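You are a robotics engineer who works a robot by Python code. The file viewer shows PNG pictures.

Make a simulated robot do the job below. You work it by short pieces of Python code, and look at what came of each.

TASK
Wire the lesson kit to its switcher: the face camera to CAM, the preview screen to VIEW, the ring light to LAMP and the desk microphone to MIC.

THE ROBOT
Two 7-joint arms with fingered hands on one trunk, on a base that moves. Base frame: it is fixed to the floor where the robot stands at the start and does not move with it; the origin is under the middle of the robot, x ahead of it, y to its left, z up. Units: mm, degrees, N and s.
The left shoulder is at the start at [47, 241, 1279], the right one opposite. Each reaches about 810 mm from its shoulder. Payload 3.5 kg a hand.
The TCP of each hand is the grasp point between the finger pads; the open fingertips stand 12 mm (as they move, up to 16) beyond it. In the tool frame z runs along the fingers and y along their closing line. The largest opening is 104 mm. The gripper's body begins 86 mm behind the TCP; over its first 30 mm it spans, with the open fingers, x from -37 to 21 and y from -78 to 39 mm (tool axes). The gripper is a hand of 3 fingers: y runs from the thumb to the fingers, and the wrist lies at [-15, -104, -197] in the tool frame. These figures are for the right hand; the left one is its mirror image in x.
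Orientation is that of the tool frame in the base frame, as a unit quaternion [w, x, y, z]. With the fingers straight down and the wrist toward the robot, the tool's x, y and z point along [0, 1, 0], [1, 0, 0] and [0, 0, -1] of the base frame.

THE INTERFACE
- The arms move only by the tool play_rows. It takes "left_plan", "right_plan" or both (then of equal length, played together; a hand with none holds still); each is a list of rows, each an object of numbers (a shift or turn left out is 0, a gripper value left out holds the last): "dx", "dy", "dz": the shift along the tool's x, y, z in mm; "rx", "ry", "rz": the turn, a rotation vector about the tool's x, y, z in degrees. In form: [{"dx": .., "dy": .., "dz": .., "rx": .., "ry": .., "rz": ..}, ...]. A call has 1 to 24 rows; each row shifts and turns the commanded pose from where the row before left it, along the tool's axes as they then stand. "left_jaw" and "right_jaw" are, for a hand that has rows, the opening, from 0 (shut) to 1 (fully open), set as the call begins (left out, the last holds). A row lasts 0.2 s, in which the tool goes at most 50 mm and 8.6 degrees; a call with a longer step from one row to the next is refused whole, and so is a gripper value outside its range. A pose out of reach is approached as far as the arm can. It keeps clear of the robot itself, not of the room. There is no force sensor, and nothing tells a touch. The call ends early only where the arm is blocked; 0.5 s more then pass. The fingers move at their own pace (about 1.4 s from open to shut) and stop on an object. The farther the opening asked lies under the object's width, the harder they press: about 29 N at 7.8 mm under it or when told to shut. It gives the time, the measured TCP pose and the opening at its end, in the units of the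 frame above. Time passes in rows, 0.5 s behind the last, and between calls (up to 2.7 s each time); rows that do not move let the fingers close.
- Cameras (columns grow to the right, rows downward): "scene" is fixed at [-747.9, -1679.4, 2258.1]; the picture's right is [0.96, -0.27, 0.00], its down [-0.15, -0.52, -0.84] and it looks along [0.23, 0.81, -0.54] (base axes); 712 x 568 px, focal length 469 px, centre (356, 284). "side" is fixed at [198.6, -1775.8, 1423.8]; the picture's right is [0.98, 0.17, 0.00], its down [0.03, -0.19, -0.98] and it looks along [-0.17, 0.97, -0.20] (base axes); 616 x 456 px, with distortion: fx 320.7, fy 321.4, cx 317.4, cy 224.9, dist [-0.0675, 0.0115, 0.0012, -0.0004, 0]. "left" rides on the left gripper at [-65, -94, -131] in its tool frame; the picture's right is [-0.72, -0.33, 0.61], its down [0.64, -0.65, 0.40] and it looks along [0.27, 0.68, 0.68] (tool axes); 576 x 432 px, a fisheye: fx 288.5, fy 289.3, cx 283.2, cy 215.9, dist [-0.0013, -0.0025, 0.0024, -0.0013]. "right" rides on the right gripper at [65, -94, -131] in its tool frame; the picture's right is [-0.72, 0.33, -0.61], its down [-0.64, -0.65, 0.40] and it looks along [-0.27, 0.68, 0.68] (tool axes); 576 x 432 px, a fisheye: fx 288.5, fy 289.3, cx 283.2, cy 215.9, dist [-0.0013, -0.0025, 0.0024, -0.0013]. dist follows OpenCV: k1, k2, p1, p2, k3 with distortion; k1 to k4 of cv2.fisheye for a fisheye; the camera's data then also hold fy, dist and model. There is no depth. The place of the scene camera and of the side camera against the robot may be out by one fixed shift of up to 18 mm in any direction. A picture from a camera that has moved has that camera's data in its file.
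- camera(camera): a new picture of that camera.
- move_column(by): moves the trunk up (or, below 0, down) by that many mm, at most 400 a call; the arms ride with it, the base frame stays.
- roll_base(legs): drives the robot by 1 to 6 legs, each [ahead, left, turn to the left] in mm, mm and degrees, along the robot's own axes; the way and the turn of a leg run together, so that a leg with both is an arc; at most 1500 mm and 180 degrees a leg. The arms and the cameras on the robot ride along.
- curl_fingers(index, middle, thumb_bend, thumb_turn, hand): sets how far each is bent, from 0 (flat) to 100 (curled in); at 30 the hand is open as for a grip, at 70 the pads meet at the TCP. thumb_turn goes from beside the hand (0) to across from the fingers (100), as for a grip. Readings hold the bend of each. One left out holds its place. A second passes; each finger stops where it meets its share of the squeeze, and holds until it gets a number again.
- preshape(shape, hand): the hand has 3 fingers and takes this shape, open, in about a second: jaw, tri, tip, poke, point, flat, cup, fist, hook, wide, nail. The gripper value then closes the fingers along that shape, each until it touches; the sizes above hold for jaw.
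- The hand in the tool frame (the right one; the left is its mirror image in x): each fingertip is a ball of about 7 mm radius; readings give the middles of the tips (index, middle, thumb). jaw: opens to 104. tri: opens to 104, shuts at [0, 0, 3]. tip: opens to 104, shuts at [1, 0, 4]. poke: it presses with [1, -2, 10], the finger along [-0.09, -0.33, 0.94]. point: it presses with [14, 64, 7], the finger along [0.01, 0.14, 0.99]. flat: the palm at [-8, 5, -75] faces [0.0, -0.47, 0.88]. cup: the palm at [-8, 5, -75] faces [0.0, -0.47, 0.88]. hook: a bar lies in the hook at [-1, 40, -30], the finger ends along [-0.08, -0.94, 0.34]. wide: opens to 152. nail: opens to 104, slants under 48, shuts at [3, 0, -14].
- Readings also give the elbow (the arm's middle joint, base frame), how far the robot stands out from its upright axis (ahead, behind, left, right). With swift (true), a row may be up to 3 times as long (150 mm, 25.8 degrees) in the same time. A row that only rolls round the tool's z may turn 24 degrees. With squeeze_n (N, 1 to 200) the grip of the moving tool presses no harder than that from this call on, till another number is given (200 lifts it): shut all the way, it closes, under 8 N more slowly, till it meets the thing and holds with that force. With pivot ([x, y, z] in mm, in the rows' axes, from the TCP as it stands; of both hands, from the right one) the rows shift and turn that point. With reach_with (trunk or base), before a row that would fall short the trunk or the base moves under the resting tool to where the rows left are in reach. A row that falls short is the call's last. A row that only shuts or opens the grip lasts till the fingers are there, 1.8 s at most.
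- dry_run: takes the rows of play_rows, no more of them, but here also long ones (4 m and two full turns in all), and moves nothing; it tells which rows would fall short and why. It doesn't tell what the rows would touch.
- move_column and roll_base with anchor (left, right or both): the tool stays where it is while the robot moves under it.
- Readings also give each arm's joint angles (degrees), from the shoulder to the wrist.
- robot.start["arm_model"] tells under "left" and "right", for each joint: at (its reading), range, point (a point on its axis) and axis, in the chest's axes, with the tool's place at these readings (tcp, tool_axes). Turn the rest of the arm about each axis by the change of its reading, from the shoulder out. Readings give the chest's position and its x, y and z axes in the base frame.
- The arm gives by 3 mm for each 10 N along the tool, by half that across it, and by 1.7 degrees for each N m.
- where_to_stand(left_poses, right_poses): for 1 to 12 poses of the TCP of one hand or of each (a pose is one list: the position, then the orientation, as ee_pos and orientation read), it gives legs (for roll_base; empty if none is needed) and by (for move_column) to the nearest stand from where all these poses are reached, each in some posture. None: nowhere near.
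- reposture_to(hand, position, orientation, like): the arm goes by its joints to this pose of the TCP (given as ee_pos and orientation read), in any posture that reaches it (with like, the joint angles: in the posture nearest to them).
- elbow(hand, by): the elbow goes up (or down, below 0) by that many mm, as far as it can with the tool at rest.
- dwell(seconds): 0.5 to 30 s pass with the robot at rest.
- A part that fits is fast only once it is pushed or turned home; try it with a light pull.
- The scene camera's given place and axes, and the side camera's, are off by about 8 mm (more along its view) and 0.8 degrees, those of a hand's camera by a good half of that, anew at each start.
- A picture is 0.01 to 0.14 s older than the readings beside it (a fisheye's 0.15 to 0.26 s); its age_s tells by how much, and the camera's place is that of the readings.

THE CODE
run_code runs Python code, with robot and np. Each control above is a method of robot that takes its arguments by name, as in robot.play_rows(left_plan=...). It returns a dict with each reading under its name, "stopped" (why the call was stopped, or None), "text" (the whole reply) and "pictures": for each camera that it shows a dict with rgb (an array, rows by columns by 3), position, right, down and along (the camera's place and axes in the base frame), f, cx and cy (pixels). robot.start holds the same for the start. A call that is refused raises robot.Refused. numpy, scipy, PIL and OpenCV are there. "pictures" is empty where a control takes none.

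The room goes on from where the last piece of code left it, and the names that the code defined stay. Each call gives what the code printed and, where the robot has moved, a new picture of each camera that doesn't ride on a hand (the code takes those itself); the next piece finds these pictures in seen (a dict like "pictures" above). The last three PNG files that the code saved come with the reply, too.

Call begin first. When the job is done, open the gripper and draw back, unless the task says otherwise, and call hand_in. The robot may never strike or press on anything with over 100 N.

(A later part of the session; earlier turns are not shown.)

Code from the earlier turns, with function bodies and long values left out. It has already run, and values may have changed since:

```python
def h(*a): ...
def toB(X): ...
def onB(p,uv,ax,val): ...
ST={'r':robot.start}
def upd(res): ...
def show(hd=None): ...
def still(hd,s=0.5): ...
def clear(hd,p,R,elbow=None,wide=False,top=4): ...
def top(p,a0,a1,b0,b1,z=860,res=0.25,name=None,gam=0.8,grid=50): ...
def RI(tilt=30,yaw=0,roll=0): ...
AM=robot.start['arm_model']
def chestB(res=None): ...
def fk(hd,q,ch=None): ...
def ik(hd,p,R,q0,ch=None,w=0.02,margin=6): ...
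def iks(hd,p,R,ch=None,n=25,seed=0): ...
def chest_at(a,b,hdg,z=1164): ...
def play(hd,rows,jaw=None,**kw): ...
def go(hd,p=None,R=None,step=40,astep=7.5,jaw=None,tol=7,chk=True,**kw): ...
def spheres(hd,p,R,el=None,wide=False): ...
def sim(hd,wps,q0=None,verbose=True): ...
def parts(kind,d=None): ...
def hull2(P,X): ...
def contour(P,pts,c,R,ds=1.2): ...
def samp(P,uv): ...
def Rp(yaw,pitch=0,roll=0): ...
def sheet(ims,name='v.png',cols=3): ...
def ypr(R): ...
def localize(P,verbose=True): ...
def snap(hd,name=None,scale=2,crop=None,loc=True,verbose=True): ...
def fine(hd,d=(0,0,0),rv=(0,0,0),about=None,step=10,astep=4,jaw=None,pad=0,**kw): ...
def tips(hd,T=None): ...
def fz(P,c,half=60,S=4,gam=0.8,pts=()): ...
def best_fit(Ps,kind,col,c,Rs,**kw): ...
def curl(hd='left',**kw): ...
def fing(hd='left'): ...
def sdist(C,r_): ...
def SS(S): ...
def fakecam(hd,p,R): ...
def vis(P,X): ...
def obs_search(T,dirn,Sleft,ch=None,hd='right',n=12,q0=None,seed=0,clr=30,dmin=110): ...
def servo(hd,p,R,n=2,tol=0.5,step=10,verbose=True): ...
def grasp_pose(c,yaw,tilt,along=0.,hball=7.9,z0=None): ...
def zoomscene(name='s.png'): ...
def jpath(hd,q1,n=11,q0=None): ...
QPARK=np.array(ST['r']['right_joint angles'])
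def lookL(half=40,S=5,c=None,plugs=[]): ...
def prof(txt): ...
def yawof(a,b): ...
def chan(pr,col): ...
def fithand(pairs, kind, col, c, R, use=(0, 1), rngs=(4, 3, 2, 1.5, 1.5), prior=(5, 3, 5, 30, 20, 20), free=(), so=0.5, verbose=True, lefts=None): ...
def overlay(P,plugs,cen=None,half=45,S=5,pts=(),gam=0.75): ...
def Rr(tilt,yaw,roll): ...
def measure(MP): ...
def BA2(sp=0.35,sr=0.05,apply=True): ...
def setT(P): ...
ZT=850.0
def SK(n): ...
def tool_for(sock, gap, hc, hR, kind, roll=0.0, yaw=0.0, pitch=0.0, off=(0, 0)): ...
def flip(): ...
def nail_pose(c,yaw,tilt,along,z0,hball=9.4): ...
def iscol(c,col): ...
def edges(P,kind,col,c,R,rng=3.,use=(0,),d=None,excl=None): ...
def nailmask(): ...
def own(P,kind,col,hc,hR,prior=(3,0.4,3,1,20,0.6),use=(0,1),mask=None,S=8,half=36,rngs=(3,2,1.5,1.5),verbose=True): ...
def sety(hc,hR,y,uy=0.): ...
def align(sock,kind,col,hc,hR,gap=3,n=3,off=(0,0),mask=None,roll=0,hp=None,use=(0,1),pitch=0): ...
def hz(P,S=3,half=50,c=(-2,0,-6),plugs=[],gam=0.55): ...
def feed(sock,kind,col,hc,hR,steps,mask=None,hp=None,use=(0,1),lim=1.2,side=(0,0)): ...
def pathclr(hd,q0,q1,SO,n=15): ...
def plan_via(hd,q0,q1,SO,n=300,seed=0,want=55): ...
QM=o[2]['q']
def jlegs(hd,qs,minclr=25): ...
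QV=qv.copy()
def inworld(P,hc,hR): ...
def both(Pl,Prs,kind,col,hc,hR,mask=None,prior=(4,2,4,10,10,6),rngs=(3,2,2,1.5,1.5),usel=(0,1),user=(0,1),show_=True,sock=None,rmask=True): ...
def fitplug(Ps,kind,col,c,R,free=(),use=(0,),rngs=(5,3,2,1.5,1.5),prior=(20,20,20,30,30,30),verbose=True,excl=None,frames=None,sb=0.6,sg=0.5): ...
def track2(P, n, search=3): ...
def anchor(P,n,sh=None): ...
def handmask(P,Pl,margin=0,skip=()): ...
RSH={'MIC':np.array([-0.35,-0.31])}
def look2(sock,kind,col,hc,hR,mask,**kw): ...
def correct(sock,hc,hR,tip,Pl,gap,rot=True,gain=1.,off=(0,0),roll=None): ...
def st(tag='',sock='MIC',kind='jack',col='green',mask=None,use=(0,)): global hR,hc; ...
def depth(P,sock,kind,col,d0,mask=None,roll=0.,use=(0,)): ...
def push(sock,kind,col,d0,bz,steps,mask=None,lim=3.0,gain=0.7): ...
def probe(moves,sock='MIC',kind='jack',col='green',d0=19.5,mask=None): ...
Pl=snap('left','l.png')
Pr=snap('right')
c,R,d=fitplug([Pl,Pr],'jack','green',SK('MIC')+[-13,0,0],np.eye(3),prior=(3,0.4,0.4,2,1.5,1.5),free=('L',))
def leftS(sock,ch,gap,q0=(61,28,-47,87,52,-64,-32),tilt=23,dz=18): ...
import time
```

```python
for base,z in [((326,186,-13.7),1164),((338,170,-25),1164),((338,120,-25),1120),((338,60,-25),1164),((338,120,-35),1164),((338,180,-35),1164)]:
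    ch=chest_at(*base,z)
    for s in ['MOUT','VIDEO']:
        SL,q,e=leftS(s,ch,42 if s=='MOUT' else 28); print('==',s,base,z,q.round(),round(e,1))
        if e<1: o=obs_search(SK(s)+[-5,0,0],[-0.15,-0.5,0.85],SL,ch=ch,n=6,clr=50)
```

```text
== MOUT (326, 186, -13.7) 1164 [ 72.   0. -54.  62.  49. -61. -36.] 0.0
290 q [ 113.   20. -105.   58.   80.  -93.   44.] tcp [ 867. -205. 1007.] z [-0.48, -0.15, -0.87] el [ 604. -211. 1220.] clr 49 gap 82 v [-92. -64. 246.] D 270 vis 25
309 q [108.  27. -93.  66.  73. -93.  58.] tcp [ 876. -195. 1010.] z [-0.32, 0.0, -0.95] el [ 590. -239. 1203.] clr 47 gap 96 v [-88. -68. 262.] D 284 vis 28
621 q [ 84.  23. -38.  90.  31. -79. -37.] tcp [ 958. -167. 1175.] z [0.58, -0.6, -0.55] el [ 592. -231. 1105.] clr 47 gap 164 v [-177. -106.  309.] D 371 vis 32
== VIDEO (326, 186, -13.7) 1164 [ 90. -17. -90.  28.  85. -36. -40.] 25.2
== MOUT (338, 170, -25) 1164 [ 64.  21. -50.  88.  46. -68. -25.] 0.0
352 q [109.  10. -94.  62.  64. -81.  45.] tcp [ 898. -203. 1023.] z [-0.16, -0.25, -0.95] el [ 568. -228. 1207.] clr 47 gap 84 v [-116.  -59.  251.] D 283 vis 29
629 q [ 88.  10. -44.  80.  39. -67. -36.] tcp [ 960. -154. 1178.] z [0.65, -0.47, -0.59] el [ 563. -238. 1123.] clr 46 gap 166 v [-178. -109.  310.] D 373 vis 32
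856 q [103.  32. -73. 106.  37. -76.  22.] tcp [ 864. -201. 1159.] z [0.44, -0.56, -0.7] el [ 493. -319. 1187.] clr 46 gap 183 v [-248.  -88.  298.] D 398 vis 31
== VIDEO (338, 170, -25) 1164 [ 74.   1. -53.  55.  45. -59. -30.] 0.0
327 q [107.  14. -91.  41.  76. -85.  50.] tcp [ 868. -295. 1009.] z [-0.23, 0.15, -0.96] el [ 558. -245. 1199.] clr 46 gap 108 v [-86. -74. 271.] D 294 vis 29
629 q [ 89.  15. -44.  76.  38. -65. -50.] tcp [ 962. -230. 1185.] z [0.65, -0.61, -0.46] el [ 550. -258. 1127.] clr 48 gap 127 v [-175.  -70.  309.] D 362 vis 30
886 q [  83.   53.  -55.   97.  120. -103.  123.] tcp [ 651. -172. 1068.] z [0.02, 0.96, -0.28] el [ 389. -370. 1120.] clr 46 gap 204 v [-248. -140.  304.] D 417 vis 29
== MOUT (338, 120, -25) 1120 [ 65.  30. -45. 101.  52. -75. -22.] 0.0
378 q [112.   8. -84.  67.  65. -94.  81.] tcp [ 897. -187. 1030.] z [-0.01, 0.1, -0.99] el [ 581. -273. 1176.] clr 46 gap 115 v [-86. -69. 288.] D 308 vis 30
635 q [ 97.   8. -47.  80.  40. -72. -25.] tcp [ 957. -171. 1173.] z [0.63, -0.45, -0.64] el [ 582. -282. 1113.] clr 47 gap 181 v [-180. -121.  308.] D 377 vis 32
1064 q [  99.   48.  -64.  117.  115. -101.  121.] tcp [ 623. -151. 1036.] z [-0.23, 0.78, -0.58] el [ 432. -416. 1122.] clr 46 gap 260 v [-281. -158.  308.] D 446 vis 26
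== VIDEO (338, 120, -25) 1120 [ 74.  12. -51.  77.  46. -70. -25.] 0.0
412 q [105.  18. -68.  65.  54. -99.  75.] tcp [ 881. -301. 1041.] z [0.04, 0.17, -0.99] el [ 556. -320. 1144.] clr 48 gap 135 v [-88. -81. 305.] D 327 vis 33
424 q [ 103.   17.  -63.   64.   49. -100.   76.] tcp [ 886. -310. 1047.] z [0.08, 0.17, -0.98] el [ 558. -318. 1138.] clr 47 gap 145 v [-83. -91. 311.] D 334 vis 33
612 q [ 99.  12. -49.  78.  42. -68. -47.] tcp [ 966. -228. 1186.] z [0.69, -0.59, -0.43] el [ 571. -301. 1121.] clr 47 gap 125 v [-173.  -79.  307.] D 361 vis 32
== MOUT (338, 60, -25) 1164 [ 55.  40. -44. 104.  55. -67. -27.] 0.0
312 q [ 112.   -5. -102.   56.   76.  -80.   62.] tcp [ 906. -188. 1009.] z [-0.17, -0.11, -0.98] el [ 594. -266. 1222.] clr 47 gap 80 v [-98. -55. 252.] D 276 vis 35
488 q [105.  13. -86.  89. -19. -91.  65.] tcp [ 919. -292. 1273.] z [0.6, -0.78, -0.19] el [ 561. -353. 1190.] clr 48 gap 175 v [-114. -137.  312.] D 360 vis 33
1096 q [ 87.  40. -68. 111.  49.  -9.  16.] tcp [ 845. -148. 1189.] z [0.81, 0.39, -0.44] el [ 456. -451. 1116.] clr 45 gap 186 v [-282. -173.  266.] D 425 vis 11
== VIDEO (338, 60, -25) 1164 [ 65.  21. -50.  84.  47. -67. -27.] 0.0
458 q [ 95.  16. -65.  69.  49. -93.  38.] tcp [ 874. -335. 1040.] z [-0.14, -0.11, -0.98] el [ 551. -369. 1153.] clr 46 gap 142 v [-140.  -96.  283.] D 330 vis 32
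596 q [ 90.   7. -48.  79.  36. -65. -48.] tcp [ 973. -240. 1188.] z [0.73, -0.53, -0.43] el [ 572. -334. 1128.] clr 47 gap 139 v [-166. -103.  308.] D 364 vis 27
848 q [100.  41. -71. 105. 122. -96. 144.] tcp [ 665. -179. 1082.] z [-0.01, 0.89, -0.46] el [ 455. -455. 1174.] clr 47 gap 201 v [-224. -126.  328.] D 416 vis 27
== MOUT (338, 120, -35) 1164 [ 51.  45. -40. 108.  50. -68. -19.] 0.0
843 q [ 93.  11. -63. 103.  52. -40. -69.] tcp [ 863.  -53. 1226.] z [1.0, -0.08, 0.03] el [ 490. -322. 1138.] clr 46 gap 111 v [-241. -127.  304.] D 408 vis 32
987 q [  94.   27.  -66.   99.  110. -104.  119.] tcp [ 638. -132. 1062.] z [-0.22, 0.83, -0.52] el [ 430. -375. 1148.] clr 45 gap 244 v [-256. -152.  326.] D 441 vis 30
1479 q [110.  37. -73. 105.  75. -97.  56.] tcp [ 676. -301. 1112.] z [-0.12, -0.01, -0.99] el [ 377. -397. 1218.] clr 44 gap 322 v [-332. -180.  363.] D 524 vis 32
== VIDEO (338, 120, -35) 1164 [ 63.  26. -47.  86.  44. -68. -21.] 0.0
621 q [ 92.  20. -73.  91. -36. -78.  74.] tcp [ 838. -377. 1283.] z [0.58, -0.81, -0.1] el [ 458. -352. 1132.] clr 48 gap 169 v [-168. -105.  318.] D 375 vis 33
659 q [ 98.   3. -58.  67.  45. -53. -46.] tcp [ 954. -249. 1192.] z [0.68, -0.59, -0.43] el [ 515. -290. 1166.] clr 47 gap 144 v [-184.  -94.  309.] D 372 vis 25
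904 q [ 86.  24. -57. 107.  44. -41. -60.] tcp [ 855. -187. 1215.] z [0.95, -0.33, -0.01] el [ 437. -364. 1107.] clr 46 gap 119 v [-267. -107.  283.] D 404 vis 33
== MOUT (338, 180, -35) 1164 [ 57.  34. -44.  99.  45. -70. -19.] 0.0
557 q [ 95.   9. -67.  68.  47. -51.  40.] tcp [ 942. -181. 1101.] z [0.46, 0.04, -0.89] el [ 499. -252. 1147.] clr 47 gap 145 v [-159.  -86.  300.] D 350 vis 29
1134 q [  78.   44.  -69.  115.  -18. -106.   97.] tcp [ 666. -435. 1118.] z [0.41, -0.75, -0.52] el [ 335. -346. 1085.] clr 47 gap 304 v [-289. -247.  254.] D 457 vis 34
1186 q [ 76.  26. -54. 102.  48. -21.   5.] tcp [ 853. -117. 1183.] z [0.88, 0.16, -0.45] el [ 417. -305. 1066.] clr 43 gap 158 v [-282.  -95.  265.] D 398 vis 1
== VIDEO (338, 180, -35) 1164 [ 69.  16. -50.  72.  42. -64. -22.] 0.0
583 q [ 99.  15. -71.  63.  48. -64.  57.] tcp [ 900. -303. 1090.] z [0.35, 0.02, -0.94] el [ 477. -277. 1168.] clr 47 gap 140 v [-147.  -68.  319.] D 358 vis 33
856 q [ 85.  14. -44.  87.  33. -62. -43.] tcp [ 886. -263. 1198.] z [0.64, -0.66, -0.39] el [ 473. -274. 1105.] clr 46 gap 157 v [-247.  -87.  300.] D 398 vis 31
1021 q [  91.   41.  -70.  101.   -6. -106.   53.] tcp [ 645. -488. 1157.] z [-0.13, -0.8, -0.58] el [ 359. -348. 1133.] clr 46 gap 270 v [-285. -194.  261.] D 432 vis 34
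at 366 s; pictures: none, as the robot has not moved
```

```python
ch=chestB(); SL,q,e=leftS('MOUT',ch,42); print(q,e); Pr=snap('right'); print(toB(Pr['position']))
o=obs_search(SK('MOUT')+[-10,0,0],[-0.3,-0.35,0.88],SL,n=6,q0=np.array(ST['r']['right_joint angles']),clr=52)
OM=o
Pl=snap('left')
for uv in [(915,765),(945,825)]: print(onB(Pl,h(*uv),2,858))
```

```text
[ 71.8   0.6 -54.3  63.1  48.8 -61.7 -36. ] 0.009417410922793532
 loc 227 ['wVIEW', 'wMIC', 'btn0', 'btn1'] d [-0.81, 1.11, -0.16, 0.05, 0.03, 0.03] res 0.09
[ 867.6  -16.  1119.5]
367 q [111.  17. -90.  77.  64. -42. -51.] tcp [1013.   19. 1140.] z [0.88, -0.31, -0.35] el [ 613. -195. 1220.] clr 47 gap 31 v [-111.  -18.  277.] D 299 vis 25
390 q [ 118.   17. -100.   80.   59.  -37.  -46.] tcp [1013.   15. 1152.] z [0.92, -0.33, -0.22] el [ 605. -195. 1248.] clr 48 gap 31 v [-110.  -24.  282.] D 303 vis 20
397 q [ 118.   16. -104.   73.   80.  -36.  -17.] tcp [1000.   11. 1098.] z [0.61, -0.29, -0.74] el [ 607. -188. 1250.] clr 49 gap 34 v [-128.   15.  263.] D 292 vis 29
 loc 228 ['wCAM', 'LAMP', 'CAM', 'VIEW', 'btn1', 'btn2'] d [0.26, 0.11, -0.16, 0.02, -0.01, 0.02] res 0.07
[869.1 240.  858. ]
[870.8 269.2 858. ]
at 366 s; pictures: none, as the robot has not moved
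```

```python
for yaw,tilt in [(87,0),(87,-15),(87,15)]:
    print('---',yaw,tilt)
    p,R=nail_pose([871,283],yaw,tilt,0,ZT+1)
    q=sim('left',[([850,283,960],RI(10,45)),(p+[0,0,60],R),(p,R),(p+[0,0,40],R),([840,250,890],RI(tilt,yaw+30)),([840,230,890],RI(tilt,yaw+60)),([840,230,890],RI(tilt,yaw+85))])
```

```text
--- 87 0
[850. 283. 960.] err 0.0 q [ 75.  60. -62. 128.  57. -75.  30.] el [ 677.  604. 1101.] worst [('table', (117, 11)), ('lampbox', (122, 10))] end [('table', (117, 11)), ('lampbox', (122, 10))] armgap 123
[872.1 285.2 906. ] err 0.0 q [ 67.  52. -63. 123.  38. -90.  73.] el [ 690.  571. 1060.] worst [('table', (63, 11)), ('lampbox', (71, 10))] end [('table', (63, 11)), ('lampbox', (71, 10))] armgap 206
[872.1 285.2 846. ] err 0.0 q [ 61.  51. -67. 119.  30. -83.  75.] el [ 679.  571. 1037.] worst [('table', (3, 11)), ('lampbox', (61, 7))] end [('table', (3, 11)), ('lampbox', (61, 7))] armgap 225
[872.1 285.2 886. ] err 0.0 q [ 65.  52. -65. 122.  35. -88.  73.] el [ 686.  572. 1052.] worst [('table', (23, 11)), ('lampbox', (62, 7))] end [('table', (43, 11)), ('lampbox', (67, 7))] armgap 220
[840. 250. 890.] err 0.0 q [  76.   36.  -78.  119.   38. -114.  111.] el [ 731.  494. 1061.] worst [('table', (44, 11)), ('lampbox', (77, 7))] end [('table', (47, 11)), ('lampbox', (102, 7))] armgap 160
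[840. 230. 890.] err 0.0 q [  94.   24.  -97.  103.   64. -114.  148.] el [ 761.  427. 1130.] worst [('table', (47, 11)), ('lampbox', (105, 7))] end [('table', (47, 11)), ('lampbox', (112, 7))] armgap 105
[840. 230. 890.] err 0.0 q [  98.   19. -102.   91.   81. -114.  167.] el [ 763.  398. 1147.] worst [('table', (47, 11)), ('lampbox', (115, 7))] end [('table', (47, 11)), ('sw', (116, 0))] armgap 71
--- 87 -15
[850. 283. 960.] err 0.0 q [ 75.  60. -62. 128.  57. -75.  30.] el [ 677.  604. 1101.] worst [('table', (117, 11)), ('lampbox', (122, 10))] end [('table', (117, 11)), ('lampbox', (122, 10))] armgap 123
[871.9 281.4 905.9] err 0.0 q [ 61.  60. -58. 125.  42. -72.  77.] el [ 660.  608. 1064.] worst [('table', (62, 11)), ('lampbox', (71, 10))] end [('table', (62, 11)), ('lampbox', (71, 10))] armgap 207
[871.9 281.4 845.9] err 0.0 q [ 54.  58. -62. 120.  34. -65.  79.] el [ 650.  605. 1042.] worst [('table', (2, 11)), ('lampbox', (60, 7))] end [('table', (2, 11)), ('lampbox', (60, 7))] armgap 243
[871.9 281.4 885.9] err 0.0 q [ 58.  60. -60. 123.  39. -70.  77.] el [ 656.  607. 1056.] worst [('table', (22, 11)), ('lampbox', (61, 7))] end [('table', (42, 11)), ('lampbox', (66, 7))] armgap 238
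[840. 250. 890.] err 0.0 q [  58.   42.  -62.  129.   24. -107.  109.] el [ 689.  532. 1011.] worst [('table', (44, 11)), ('lampbox', (79, 7))] end [('table', (46, 11)), ('lampbox', (106, 10))] armgap 184
[840. 230. 890.] err 0.0 q [  89.   29.  -95.  116.   51. -114.  159.] el [ 754.  455. 1109.] worst [('table', (46, 11)), ('lampbox', (110, 10))] end [('table', (46, 11)), ('sw', (118, 10))] armgap 134
[840. 230. 890.] err 25.6 q [  95.   23.  -98.   99.   68. -114.  171.] el [ 762.  418. 1131.] worst [('table', (46, 11)), ('lampbox', (122, 10))] end [('table', (46, 11)), ('lampbox', (129, 10))] armgap 108
--- 87 15
[850. 283. 960.] err 0.0 q [ 75.  60. -62. 128.  57. -75.  30.] el [ 677.  604. 1101.] worst [('table', (117, 11)), ('lampbox', (122, 10))] end [('table', (117, 11)), ('lampbox', (122, 10))] armgap 123
[872.3 288.9 907.1] err 0.0 q [  72.   43.  -70.  119.   33. -105.   68.] el [ 716.  530. 1060.] worst [('table', (63, 11)), ('lampbox', (71, 10))] end [('table', (63, 11)), ('lampbox', (71, 10))] armgap 184
[872.3 288.9 847.1] err 0.0 q [ 67.  43. -74. 116.  26. -98.  70.] el [ 705.  531. 1036.] worst [('table', (3, 11)), ('lampbox', (61, 7))] end [('table', (3, 11)), ('lampbox', (61, 7))] armgap 194
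[872.3 288.9 887.1] err 0.0 q [  70.   43.  -71.  119.   31. -103.   69.] el [ 712.  531. 1052.] worst [('table', (23, 11)), ('lampbox', (62, 7))] end [('table', (43, 11)), ('lampbox', (67, 7))] armgap 191
[840. 250. 890.] err 0.0 q [  91.   28.  -95.  108.   54. -114.  112.] el [ 757.  448. 1118.] worst [('table', (44, 11)), ('lampbox', (76, 7))] end [('table', (46, 11)), ('sw', (95, 7))] armgap 123
[840. 230. 890.] err 0.0 q [  99.   17. -103.   88.   77. -114.  136.] el [ 763.  390. 1149.] worst [('table', (46, 11)), ('sw', (96, 7))] end [('table', (46, 11)), ('sw', (99, 7))] armgap 67
[840. 230. 890.] err 0.0 q [ 100.   14. -106.   75.   92. -114.  151.] el [ 762.  373. 1156.] worst [('table', (46, 11)), ('sw', (102, 0))] end [('table', (46, 11)), ('sw', (81, 0))] armgap 46
at 366 s; pictures: none, as the robot has not moved
```

```python
for c_,yaw in [((850,200),-50),((880,150),-50),((900,60),-45)]:
    print('---',c_,yaw)
    p1,R1=nail_pose(c_,yaw+180,-18,0,ZT+1); p,R=nail_pose(c_,yaw,23,0,ZT+1)
    q=sim('left',[([850,283,960],RI(10,45)),([871,283,900],RI(-15,87)),(p1+[0,0,30],R1),(p1,R1),(p1+[0,0,60],R1),(p+[0,0,70],RI(0,60)),(p+[0,0,70],RI(15,0)),(p+[0,0,70],R),(p,R),([900,-21,900],RI(23,0))])
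```

```text
--- (850, 200) -50
[850. 283. 960.] err 0.0 q [ 75.  60. -62. 128.  57. -75.  30.] el [ 677.  604. 1101.] worst [('table', (117, 11)), ('lampbox', (122, 10))] end [('table', (117, 11)), ('lampbox', (122, 10))] armgap 123
[871. 283. 900.] err 0.0 q [ 60.  60. -59. 124.  41. -72.  77.] el [ 657.  609. 1062.] worst [('table', (56, 11)), ('lampbox', (70, 10))] end [('table', (56, 11)), ('lampbox', (70, 10))] armgap 208
[852.2 198.9 876. ] err 0.0 q [  63.   29.  -70.  117.   20. -114.  125.] el [ 713.  464. 1005.] worst [('table', (32, 11)), ('sw', (99, 10))] end [('table', (32, 11)), ('sw', (99, 10))] armgap 136
[852.2 198.9 846. ] err 0.0 q [  61.   29.  -72.  115.   17. -110.  126.] el [705. 467. 994.] worst [('table', (2, 11)), ('sw', (98, 7))] end [('table', (2, 11)), ('sw', (98, 7))] armgap 144
[852.2 198.9 906. ] err 0.0 q [  75.   31.  -77.  119.   31. -114.  132.] el [ 735.  467. 1051.] worst [('table', (32, 11)), ('sw', (99, 10))] end [('table', (62, 11)), ('sw', (100, 10))] armgap 122
[854.2 193.4 918. ] err 0.0 q [ 86.  45. -83. 119.  49. -73.  61.] el [ 727.  535. 1110.] worst [('table', (63, 11)), ('sw', (97, 10))] end [('table', (75, 11)), ('sw', (94, 10))] armgap 129
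[854.2 193.4 918. ] err 0.0 q [ 90.  51. -87. 111.  80. -49. -19.] el [ 717.  559. 1126.] worst [('table', (74, 11)), ('sw', (101, 10))] end [('table', (74, 11)), ('sw', (119, 11))] armgap 163
[854.2 193.4 918. ] err 0.0 q [ 83.  45. -77.  92. 115. -68. -95.] el [ 727.  533. 1102.] worst [('camhead', (66, 2)), ('ring', (67, 2))] end [('camhead', (66, 2)), ('ring', (67, 2))] armgap 167
[854.2 193.4 848. ] err 0.0 q [  76.   43.  -79.   87.  112.  -63. -102.] el [ 721.  527. 1071.] worst [('table', (3, 11)), ('camhead', (56, 2))] end [('table', (3, 11)), ('camhead', (56, 2))] armgap 182
[900. -21. 900.] err 0.0 q [ 88.   9. -86.  74.  64. -48. -14.] el [ 753.  350. 1101.] worst [('table', (12, 11)), ('camhead', (78, 'fore'))] end [('board1_3', (48, 5)), ('board1_4', (51, 5))] armgap 27
--- (880, 150) -50
[850. 283. 960.] err 0.0 q [ 75.  60. -62. 128.  57. -75.  30.] el [ 677.  604. 1101.] worst [('table', (117, 11)), ('lampbox', (122, 10))] end [('table', (117, 11)), ('lampbox', (122, 10))] armgap 123
[871. 283. 900.] err 0.0 q [ 60.  60. -59. 124.  41. -72.  77.] el [ 657.  609. 1062.] worst [('table', (56, 11)), ('lampbox', (70, 10))] end [('table', (56, 11)), ('lampbox', (70, 10))] armgap 208
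[882.2 148.9 876. ] err 0.0 q [  63.   18.  -66.  103.   15. -112.  118.] el [714. 409. 994.] worst [('table', (32, 11)), ('sw', (69, 10))] end [('table', (32, 11)), ('sw', (69, 10))] armgap 90
[882.2 148.9 846. ] err 0.0 q [  61.   18.  -68.  101.   13. -108.  119.] el [706. 412. 983.] worst [('table', (2, 11)), ('sw', (68, 7))] end [('table', (2, 11)), ('sw', (68, 7))] armgap 101
[882.2 148.9 906. ] err 0.0 q [  70.   19.  -69.  105.   22. -114.  121.] el [ 731.  411. 1024.] worst [('table', (32, 11)), ('sw', (69, 10))] end [('table', (62, 11)), ('sw', (71, 10))] armgap 71
[884.2 143.4 918. ] err 0.0 q [ 80.  34. -74. 106.  46. -77.  54.] el [ 741.  480. 1078.] worst [('table', (63, 11)), ('sw', (68, 10))] end [('sw', (66, 10)), ('table', (75, 11))] armgap 78
[884.2 143.4 918. ] err 0.0 q [ 83.  39. -76.  99.  77. -56. -22.] el [ 737.  504. 1094.] worst [('sw', (69, 10)), ('table', (75, 11))] end [('table', (74, 11)), ('sw', (90, 11))] armgap 118
[884.2 143.4 918. ] err 0.0 q [ 80.  32. -68.  78. 108. -74. -95.] el [ 744.  472. 1079.] worst [('ring', (37, 2)), ('rstalk', (53, 2))] end [('ring', (37, 2)), ('rstalk', (53, 2))] armgap 115
[884.2 143.4 848. ] err 0.0 q [  73.   30.  -70.   73.  105.  -70. -102.] el [ 735.  465. 1049.] worst [('table', (3, 11)), ('ring', (45, 2))] end [('table', (3, 11)), ('ring', (45, 2))] armgap 133
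[900. -21. 900.] err 0.0 q [ 81.   9. -77.  74.  58. -54. -18.] el [ 746.  348. 1073.] worst [('table', (12, 11)), ('ring', (56, 2))] end [('board1_3', (48, 5)), ('board1_4', (51, 5))] armgap 27
--- (900, 60) -45
[850. 283. 960.] err 0.0 q [ 75.  60. -62. 128.  57. -75.  30.] el [ 677.  604. 1101.] worst [('table', (117, 11)), ('lampbox', (122, 10))] end [('table', (117, 11)), ('lampbox', (122, 10))] armgap 123
[871. 283. 900.] err 0.0 q [ 60.  60. -59. 124.  41. -72.  77.] el [ 657.  609. 1062.] worst [('table', (56, 11)), ('lampbox', (70, 10))] end [('table', (56, 11)), ('lampbox', (70, 10))] armgap 208
[902.3  59.1 876. ] err 0.0 q [  69.   -1.  -67.   77.   13. -108.  121.] el [ 710.  307. 1016.] worst [('board1_5', (29, 1)), ('table', (32, 11))] end [('board1_5', (29, 1)), ('table', (32, 11))] armgap 39
[902.3  59.1 846. ] err 0.0 q [  67.   -1.  -69.   74.   11. -105.  122.] el [ 704.  308. 1005.] worst [('table', (2, 11)), ('board1_4', (27, 1))] end [('table', (2, 11)), ('board1_4', (27, 1))] armgap 52
[902.3  59.1 906. ] err 0.0 q [  71.   -1.  -66.   79.   14. -112.  119.] el [ 717.  306. 1029.] worst [('board1_5', (29, 1)), ('table', (32, 11))] end [('board1_6', (32, 1)), ('board1_8', (33, 2))] armgap 11
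[904.8  53.8 918. ] err 0.0 q [ 80.  15. -71.  87.  42. -78.  50.] el [ 749.  385. 1068.] worst [('board1_6', (28, 1)), ('board1_7', (30, 1))] end [('sw', (48, 10)), ('micbox', (54, 10))] armgap 17
[904.8  53.8 918. ] err 0.0 q [ 82.  21. -72.  82.  72. -59. -24.] el [ 753.  411. 1080.] worst [('sw', (52, 10)), ('micbox', (55, 10))] end [('sw', (70, 11)), ('table', (74, 11))] armgap 47
[904.8  53.8 918. ] err 0.0 q [ 81.  15. -64.  61.  98. -73. -91.] el [ 751.  382. 1076.] worst [('sw', (52, 11)), ('ring', (55, 2))] end [('sw', (52, 11)), ('ring', (55, 2))] armgap 39
[904.8  53.8 848. ] err 0.0 q [ 75.  13. -65.  55.  97. -69. -99.] el [ 740.  374. 1046.] worst [('table', (3, 11)), ('sw', (40, 9))] end [('table', (3, 11)), ('sw', (40, 9))] armgap 56
[900. -21. 900.] err 0.0 q [ 78.   7. -71.  74.  55. -57. -21.] el [ 740.  344. 1057.] worst [('table', (14, 11)), ('sw', (47, 9))] end [('board1_3', (48, 5)), ('board1_4', (51, 5))] armgap 27
at 366 s; pictures: none, as the robot has not moved
```

```python
go('left',[850,283,960],RI(10,45),step=40); still('left'); Pa=snap('left')
go('left',[850,310,935],RI(-15,87),step=40); upd(robot.preshape(shape='nail',hand='left')); play('left',[{}],jaw=0.24); still('left'); Pb=snap('left','l.png')
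sheet([top(Pa,700,980,60,460,z=856,res=0.5),top(Pb,700,980,60,460,z=856,res=0.5)],cols=1)
```

```text
loc 229 ['wOUT', 'wCAM', 'wVIEW', 'wMIC', 'wMOUT', 'OUT', 'LAMP', 'CAM', 'slot4', 'slot6', 'slot7', 'btn1', 'btn2', 'btn3'] d [-0.19, 0.29, 0.15, 0.01, 0.0, 0.01] res 0.07
 loc 230 ['wLAMP', 'wCAM', 'wVIEW', 'wMIC', 'wMOUT', 'LAMP', 'CAM', 'VIEW', 'slot7', 'btn0', 'btn1', 'btn2', 'btn3'] d [0.15, -0.5, 0.24, 0.01, -0.05, -0.04] res 0.07
at 374 s; pictures: scene, side, l.png, v.png
```

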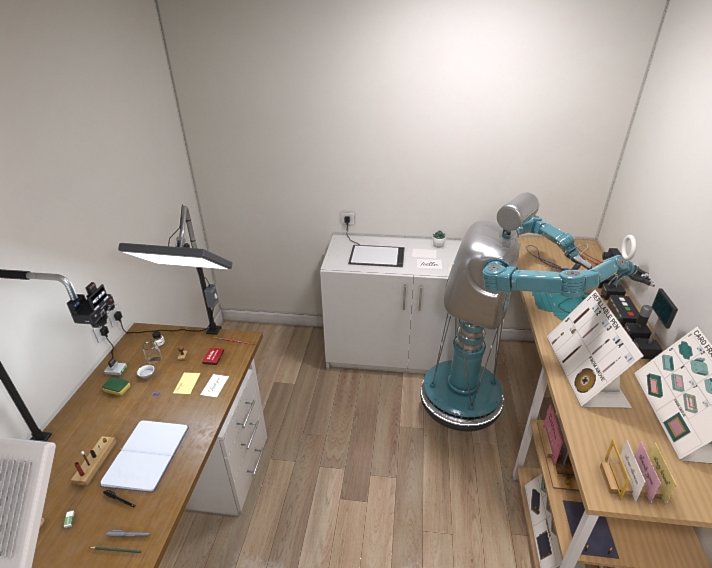

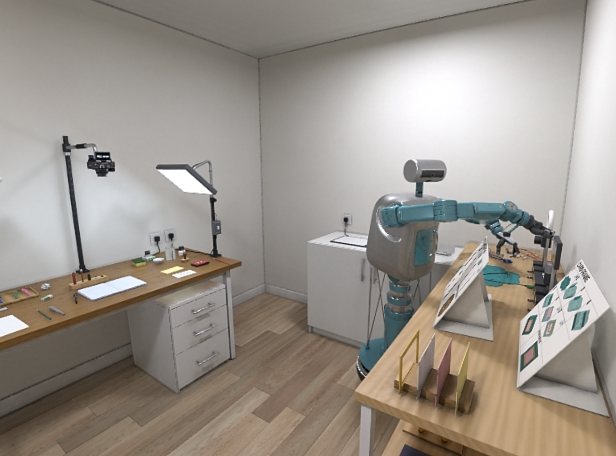

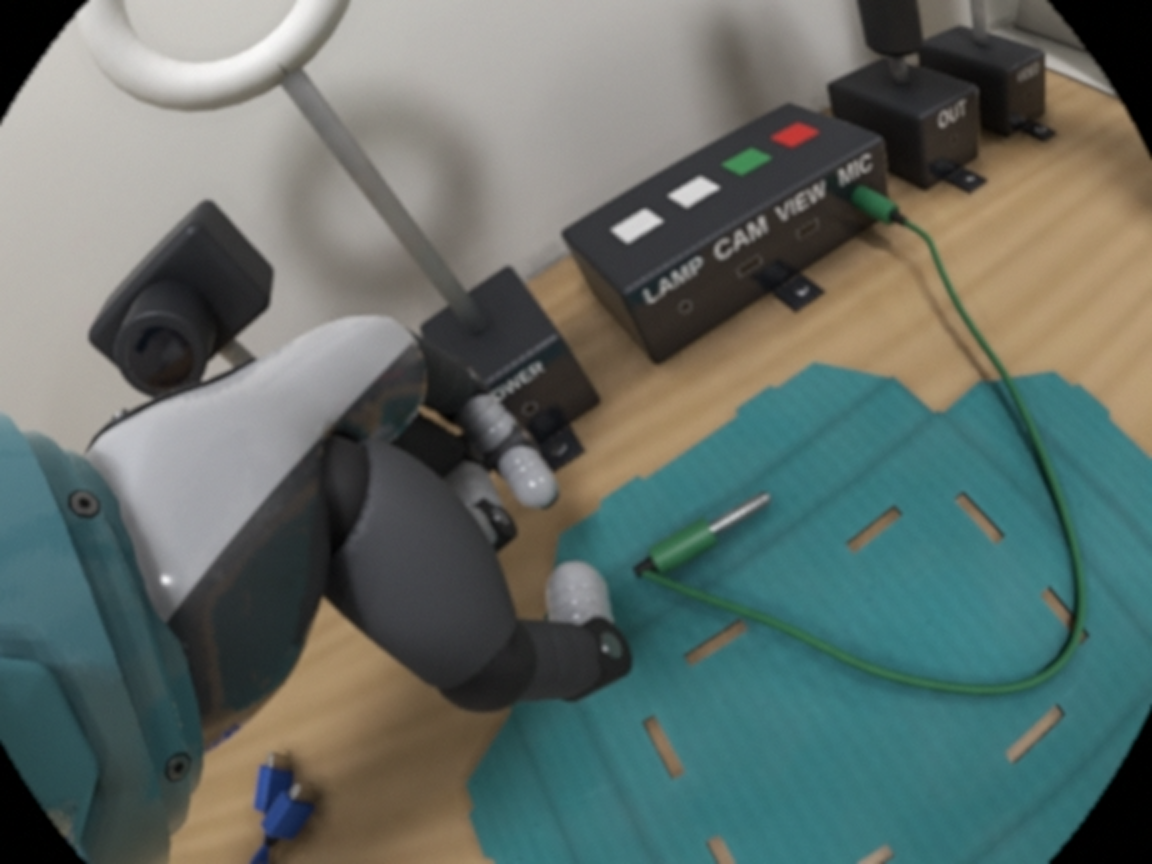

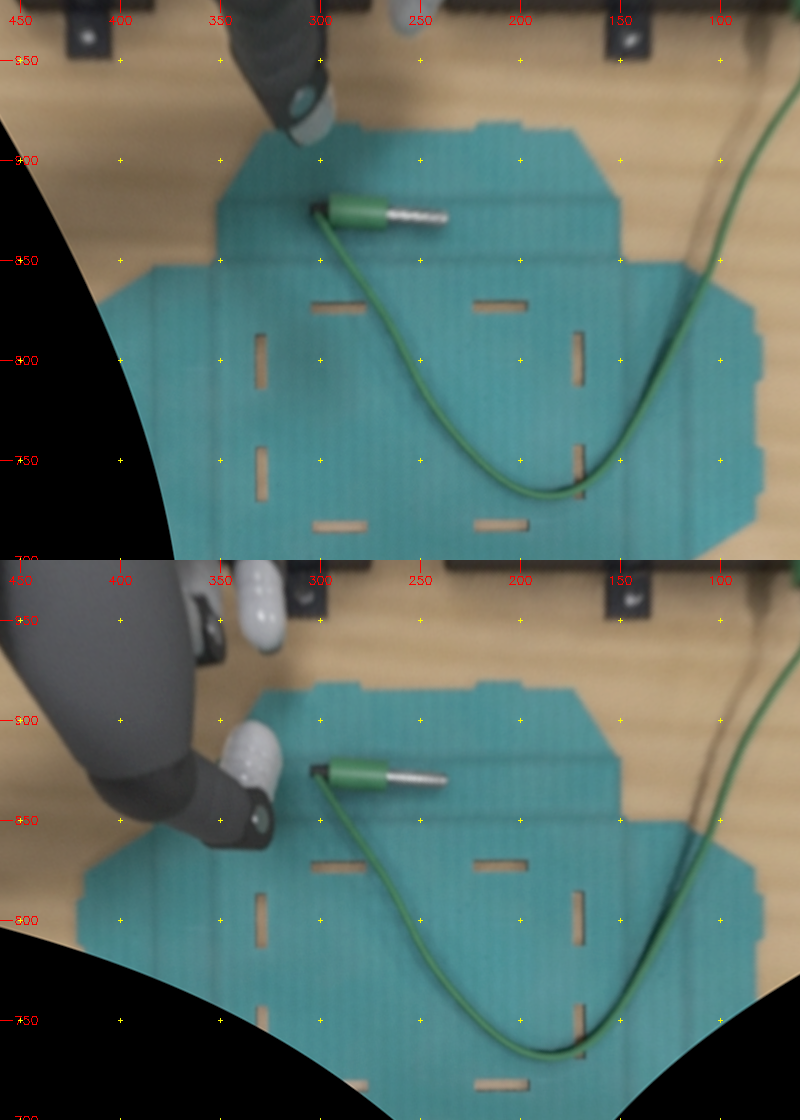

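```python
c,R,_=fitplug([Pa,Pb],'jack','green',[873,281,858],Rp(-93),use=(0,1),prior=(5,5,2,1,3,8))
yaw=ypr(R)[0]; zc=c[2]-6.7; print(zc)
p_,R_=nail_pose(c,yaw+180,-15,-3,ZT+0.5)
go('left',p_+[0,0,25],R_,step=30); P=servo('left',p_+[0,0,12],R_,n=1)
sheet([overlay(Pa,[('jack',c,R)],half=45,S=4),overlay(Pb,[('jack',c,R)],half=45,S=4),overlay(P,[('jack',c,R)],half=60,S=3)]); print(tips('left',P['T']))
```

```text
jack green c [872.96, 281.0, 856.91] ypr [-94.6, -0.3, -0.0] n [81, 55] med px 0.19 sd [0.52, 0.16, 0.82, 0.03, 2.06, 1.35] {} bias [0.4, 0.0]
850.2060656529272
  servo err [0.37, -0.55, -13.31] [0.14, -0.2, -0.03] 12
  servo err [-0.08, 0.08, -0.58] [-0.23, 0.21, -0.04] 11
[[893.4 276.2 872.7]
 [870.9 296.8 901.5]
 [854.3 280.3 872.6]]
at 376 s; pictures: scene, side, v.png
```

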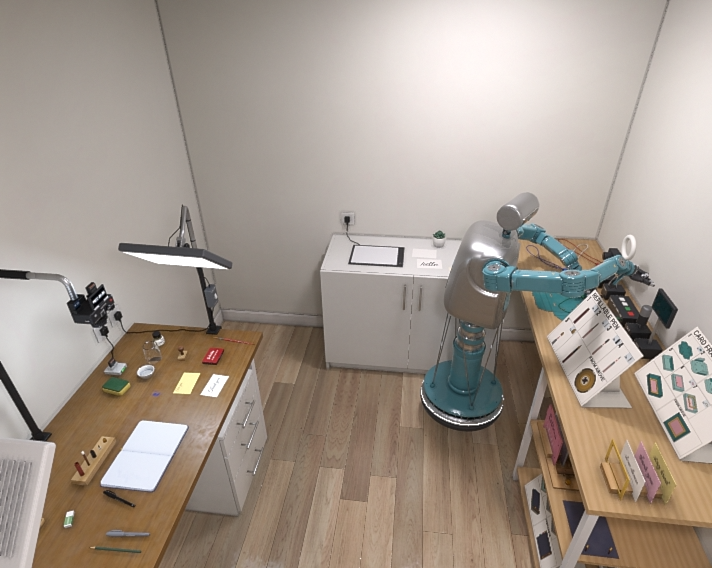

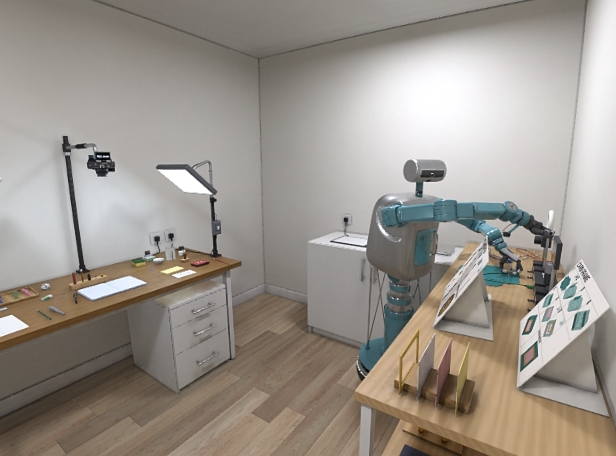

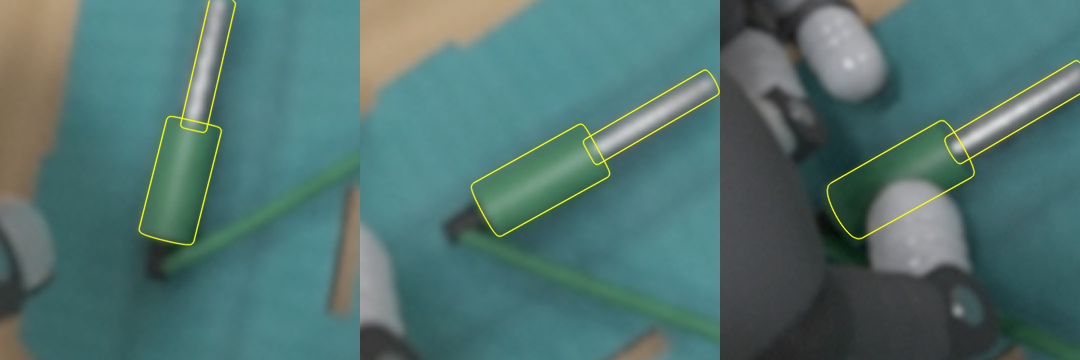

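```python
P=servo('left',p_,R_,n=2); print(tips('left',P['T']))
play('left',[{}],jaw=0.,squeeze_n=10); still('left'); fing(); P1=snap('left',verbose=False)
fine('left',[0,0,24],step=8,pad=1,squeeze_n=15); P2=snap('left',verbose=False); fing()
sheet([hz(P,S=4),hz(P1,S=4),hz(P2,S=4)])
```

```text
servo err [-0.08, 0.07, -12.57] [-0.23, 0.21, -0.04] 11
  servo err [-0.55, 0.59, -1.58] [0.34, -0.23, 0.07] 11
  servo err [-0.46, -0.03, -0.97] [-0.19, 0.18, 0.01] 11
[[893.8 276.3 861.1]
 [871.4 296.9 889.8]
 [854.7 280.5 861. ]]
nail [75.0, 94.0, 50.0, 100.0] [[-3.2, 9.1, -13.6], [7.9, -3.3, -49.1], [-3.2, -13.6, -16.4]] 8.7
nail [74.0, 100.0, 50.0, 100.0] [[-2.1, 10.6, -13.2], [7.6, -1.5, -58.0], [-3.5, -14.2, -15.0]] 6.6
at 380 s; pictures: scene, side, v.png
```

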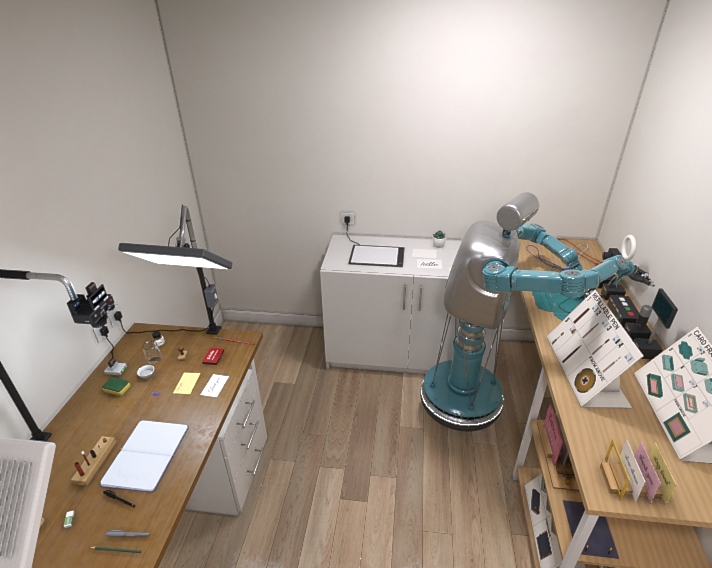

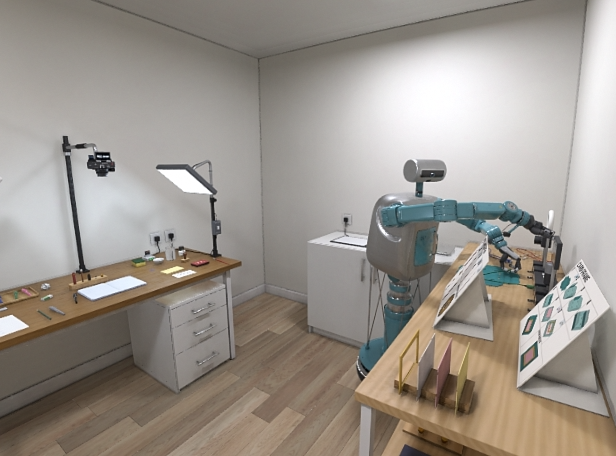

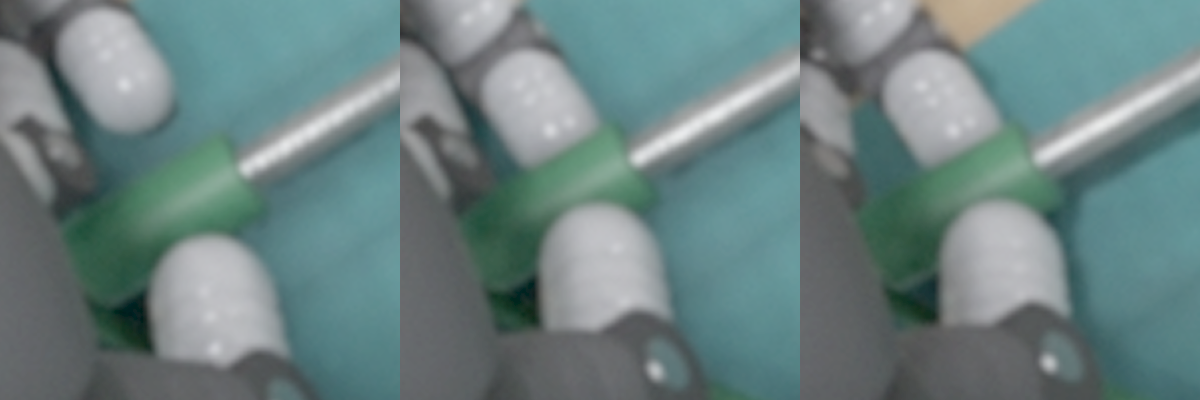

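```python
p2,R2=nail_pose([850,205],yaw+180+40,-15,-3,ZT+1.2)
sim('left',[(p2+[0,0,22],R2),(p2,R2)])
go('left',p2+[0,0,22],R2,step=20,astep=6); P=servo('left',p2+[0,0,0.5],R2,n=1,step=8); P1=snap('left',verbose=False)
play('left',[{}],jaw=0.24); still('left'); fine('left',[0,0,50],step=12,pad=1); Pa=snap('left','l.png')
sheet([hz(P1,S=4),top(Pa,700,980,60,460,z=856,res=0.7)]); show('left')
```

```text
[853.4 201.9 868.1] err 0.0 q [  59.   28.  -65.  116.   17. -113.  115.] el [702. 465. 989.] worst [('table', (24, 11)), ('lampbox', (66, 7))] end [('table', (24, 11)), ('sw', (93, 7))] armgap 142
[853.4 201.9 846.1] err 0.0 q [  57.   28.  -67.  114.   15. -110.  116.] el [696. 468. 981.] worst [('table', (2, 11)), ('sw', (93, 7))] end [('table', (2, 11)), ('sw', (93, 7))] armgap 149
  servo err [0.98, -0.25, -21.1] [0.06, 0.0, 0.07] 14
  servo err [-1.04, -0.14, -0.63] [-0.08, -0.04, 0.12] 13
 loc 241 ['wPOWER', 'wLAMP', 'wCAM', 'wVIEW', 'wMIC', 'POWER', 'LAMP', 'CAM', 'VIEW', 'btn0', 'btn1', 'btn3'] d [0.14, -0.13, -0.16, 0.02, -0.02, -0.02] res 0.05
left B [854.4 200.9 896. ] x [-0.558, 0.789, -0.258] y [0.816, 0.578, -0.001] z [0.149, -0.211, -0.966] w 25.9 J [64.3, 29.0, -66.0, 117.9, 22.8, -115.3, 116.5] elbow [ 716.   463.6 1008.6]
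t 386.5 baseB [326.  185.9] hdg -13.7 chest [ 383.5  171.3 1163.6] tilt 9.5 [-257.0, 497.0]
at 387 s; pictures: scene, side, l.png, v.png
```

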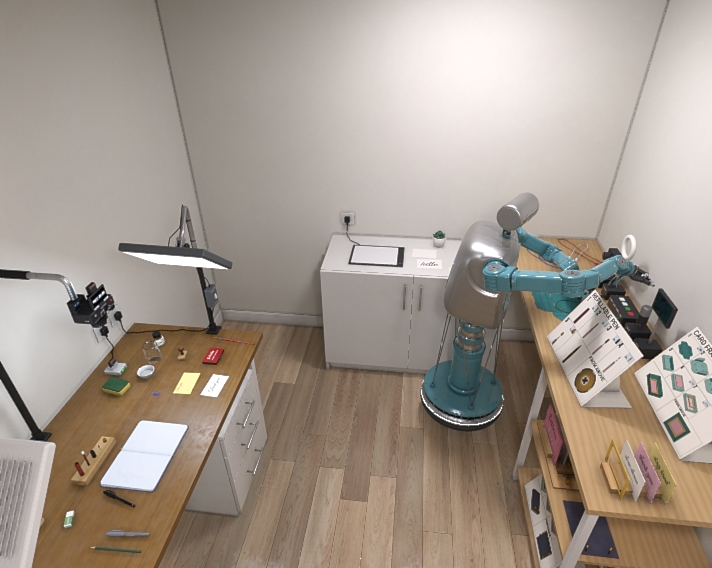

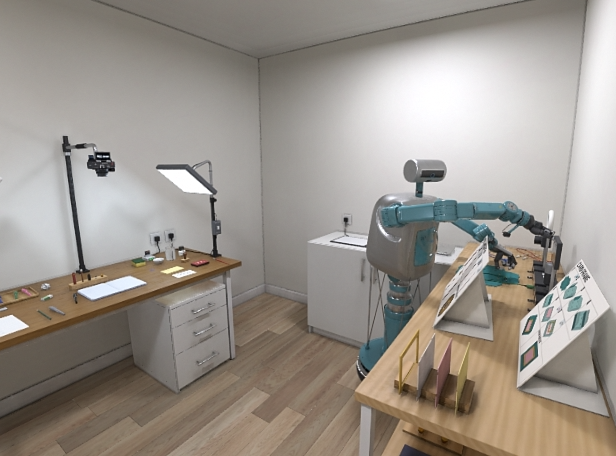

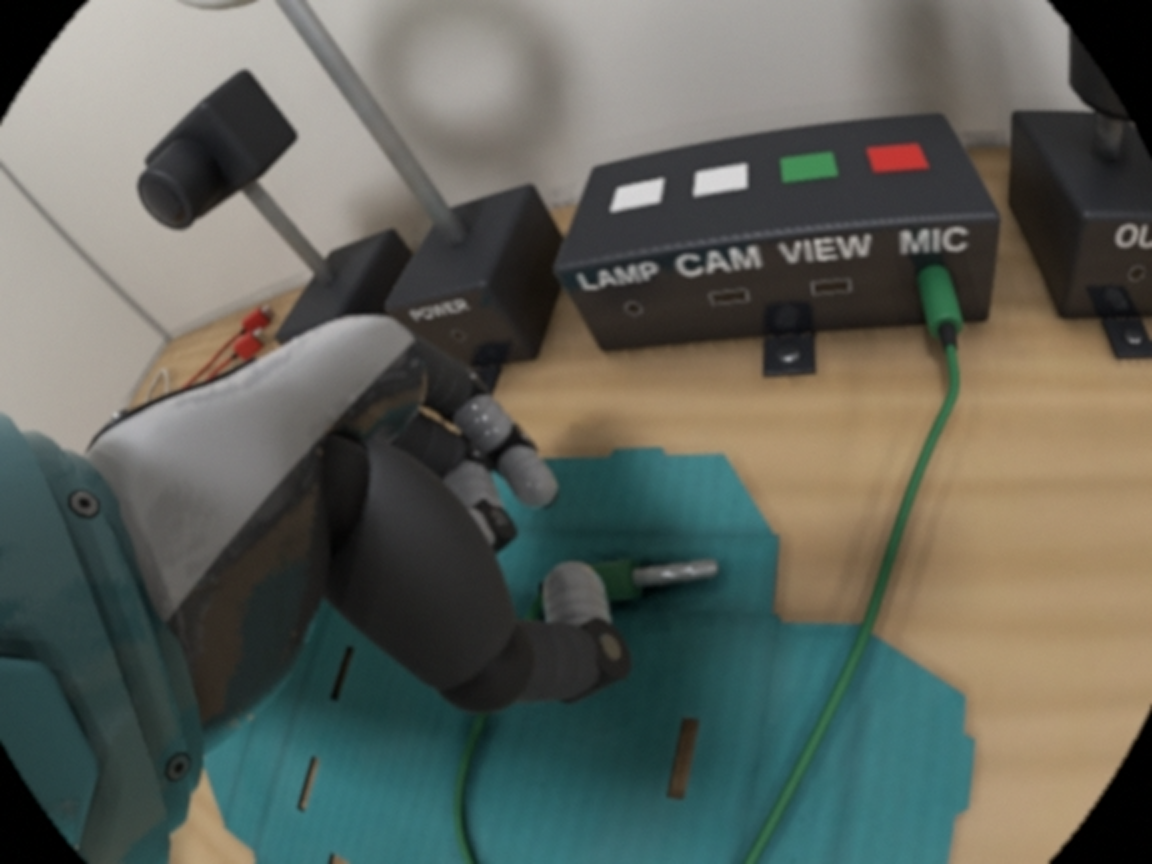

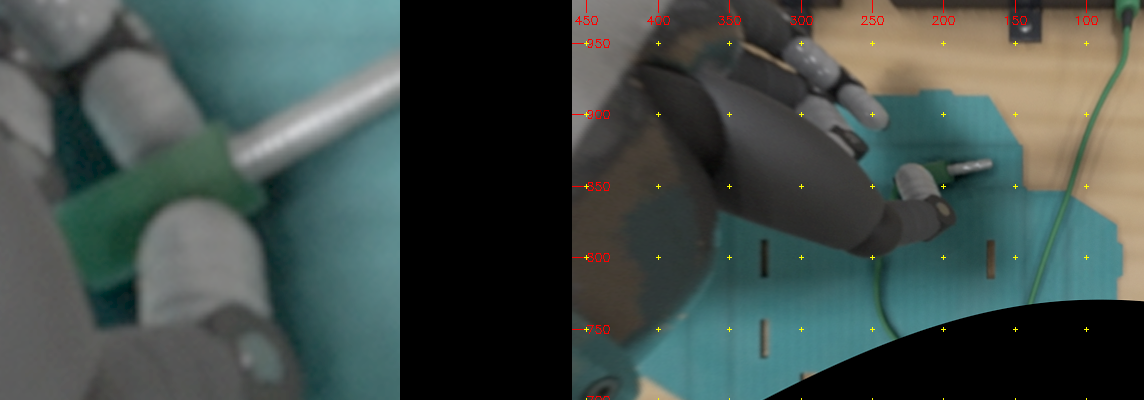

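```python
go('left',[840,240,930],RI(-10,90),step=30); still('left'); Pb=snap('left')
c,R,_=fitplug([Pa,Pb],'jack','green',[860,208,857],Rp(-80),use=(0,1),prior=(5,5,1,1,2,8))
sheet([top(Pb,660,980,60,400,z=856,res=0.5),overlay(Pb,[('jack',c,R)],half=45,S=4)])
for c_,yaw,tilt in [(c[:2],ypr(R)[0],23),(c[:2],ypr(R)[0]+10,15),((780,200),-75,23),((780,150),-70,23)]:
    print('---',c_,yaw); p,R2=nail_pose(c_,yaw,tilt,0,ZT+1)
    q=sim('left',[(p+[0,0,70],RI(15,0)),(p+[0,0,70],R2),(p,R2)])
```

```text
loc 242 ['wLAMP', 'wCAM', 'wVIEW', 'wMIC', 'wMOUT', 'LAMP', 'CAM', 'VIEW', 'slot5', 'btn0', 'btn1', 'btn2', 'btn3'] d [-0.25, 0.15, 0.45, -0.03, -0.01, -0.02] res 0.06
jack green c [857.81, 208.55, 858.41] ypr [-80.9, 1.1, 0.0] n [68, 58] med px 0.26 sd [0.37, 0.2, 0.74, 0.01, 1.84, 0.86] {} bias [0.5, -0.1]
--- [857.8 208.6] -80.9
[858.  200.7 918. ] err 0.0 q [ 77.  50. -71. 111.  77. -57. -23.] el [ 707.  559. 1087.] worst [('table', (74, 11)), ('sw', (115, 11))] end [('table', (74, 11)), ('sw', (115, 11))] armgap 176
[858.  200.7 918. ] err 0.0 q [  80.   31.  -66.   70.  113.  -99. -125.] el [ 745.  468. 1082.] worst [('ring', (9, 2)), ('rstalk', (20, 2))] end [('ring', (9, 2)), ('rstalk', (20, 2))] armgap 139
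[858.  200.7 848. ] err 0.0 q [  75.   29.  -68.   65.  109.  -94. -132.] el [ 738.  460. 1054.] worst [('table', (3, 11)), ('rstalk', (19, 2))] end [('table', (3, 11)), ('rstalk', (19, 2))] armgap 147
--- [857.8 208.6] -70.9
[858.8 202.6 917.1] err 0.0 q [ 77.  50. -71. 111.  77. -57. -24.] el [ 707.  561. 1087.] worst [('table', (73, 11)), ('sw', (114, 11))] end [('table', (73, 11)), ('sw', (114, 11))] armgap 177
[858.8 202.6 917.1] err 0.0 q [  81.   31.  -68.   72.  111.  -97. -111.] el [ 747.  467. 1087.] worst [('ring', (15, 2)), ('rstalk', (30, 2))] end [('ring', (15, 2)), ('rstalk', (30, 2))] armgap 131
[858.8 202.6 847.1] err 0.0 q [  76.   29.  -70.   67.  107.  -92. -118.] el [ 739.  460. 1058.] worst [('table', (3, 11)), ('ring', (23, 2))] end [('table', (3, 11)), ('ring', (23, 2))] armgap 138
--- (780, 200) -75
[781.  192.3 918. ] err 0.0 q [ 76.  53. -73. 128.  66. -59.  -6.] el [ 699.  572. 1087.] worst [('table', (74, 11)), ('sw', (191, 11))] end [('table', (74, 11)), ('sw', (191, 11))] armgap 200
[781.  192.3 918. ] err 0.0 q [  76.   42.  -68.   97.  114.  -84. -107.] el [ 725.  520. 1075.] worst [('table', (73, 11)), ('camhead', (143, 2))] end [('table', (73, 11)), ('ring', (95, 2))] armgap 159
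[781.  192.3 848. ] err 0.0 q [  70.   40.  -71.   93.  110.  -80. -114.] el [ 716.  517. 1047.] worst [('table', (3, 11)), ('camhead', (92, 'fore'))] end [('table', (3, 11)), ('camhead', (92, 'fore'))] armgap 168
--- (780, 150) -70
[781.7 142.4 918. ] err 0.0 q [ 79.  43. -76. 123.  62. -61.  -1.] el [ 725.  524. 1081.] worst [('table', (74, 11)), ('board1_4', (152, 7))] end [('table', (74, 11)), ('board1_4', (152, 7))] armgap 166
[781.7 142.4 918. ] err 0.0 q [ 78.  35. -70.  95. 111. -79. -99.] el [ 737.  487. 1072.] worst [('table', (73, 11)), ('camhead', (149, 'fore'))] end [('table', (73, 11)), ('ring', (102, 2))] armgap 125
[781.7 142.4 848. ] err 0.0 q [  71.   34.  -73.   91.  107.  -74. -106.] el [ 726.  484. 1042.] worst [('table', (3, 11)), ('ring', (107, 2))] end [('table', (3, 11)), ('ring', (107, 2))] armgap 135
at 389 s; pictures: scene, side, v.png
```

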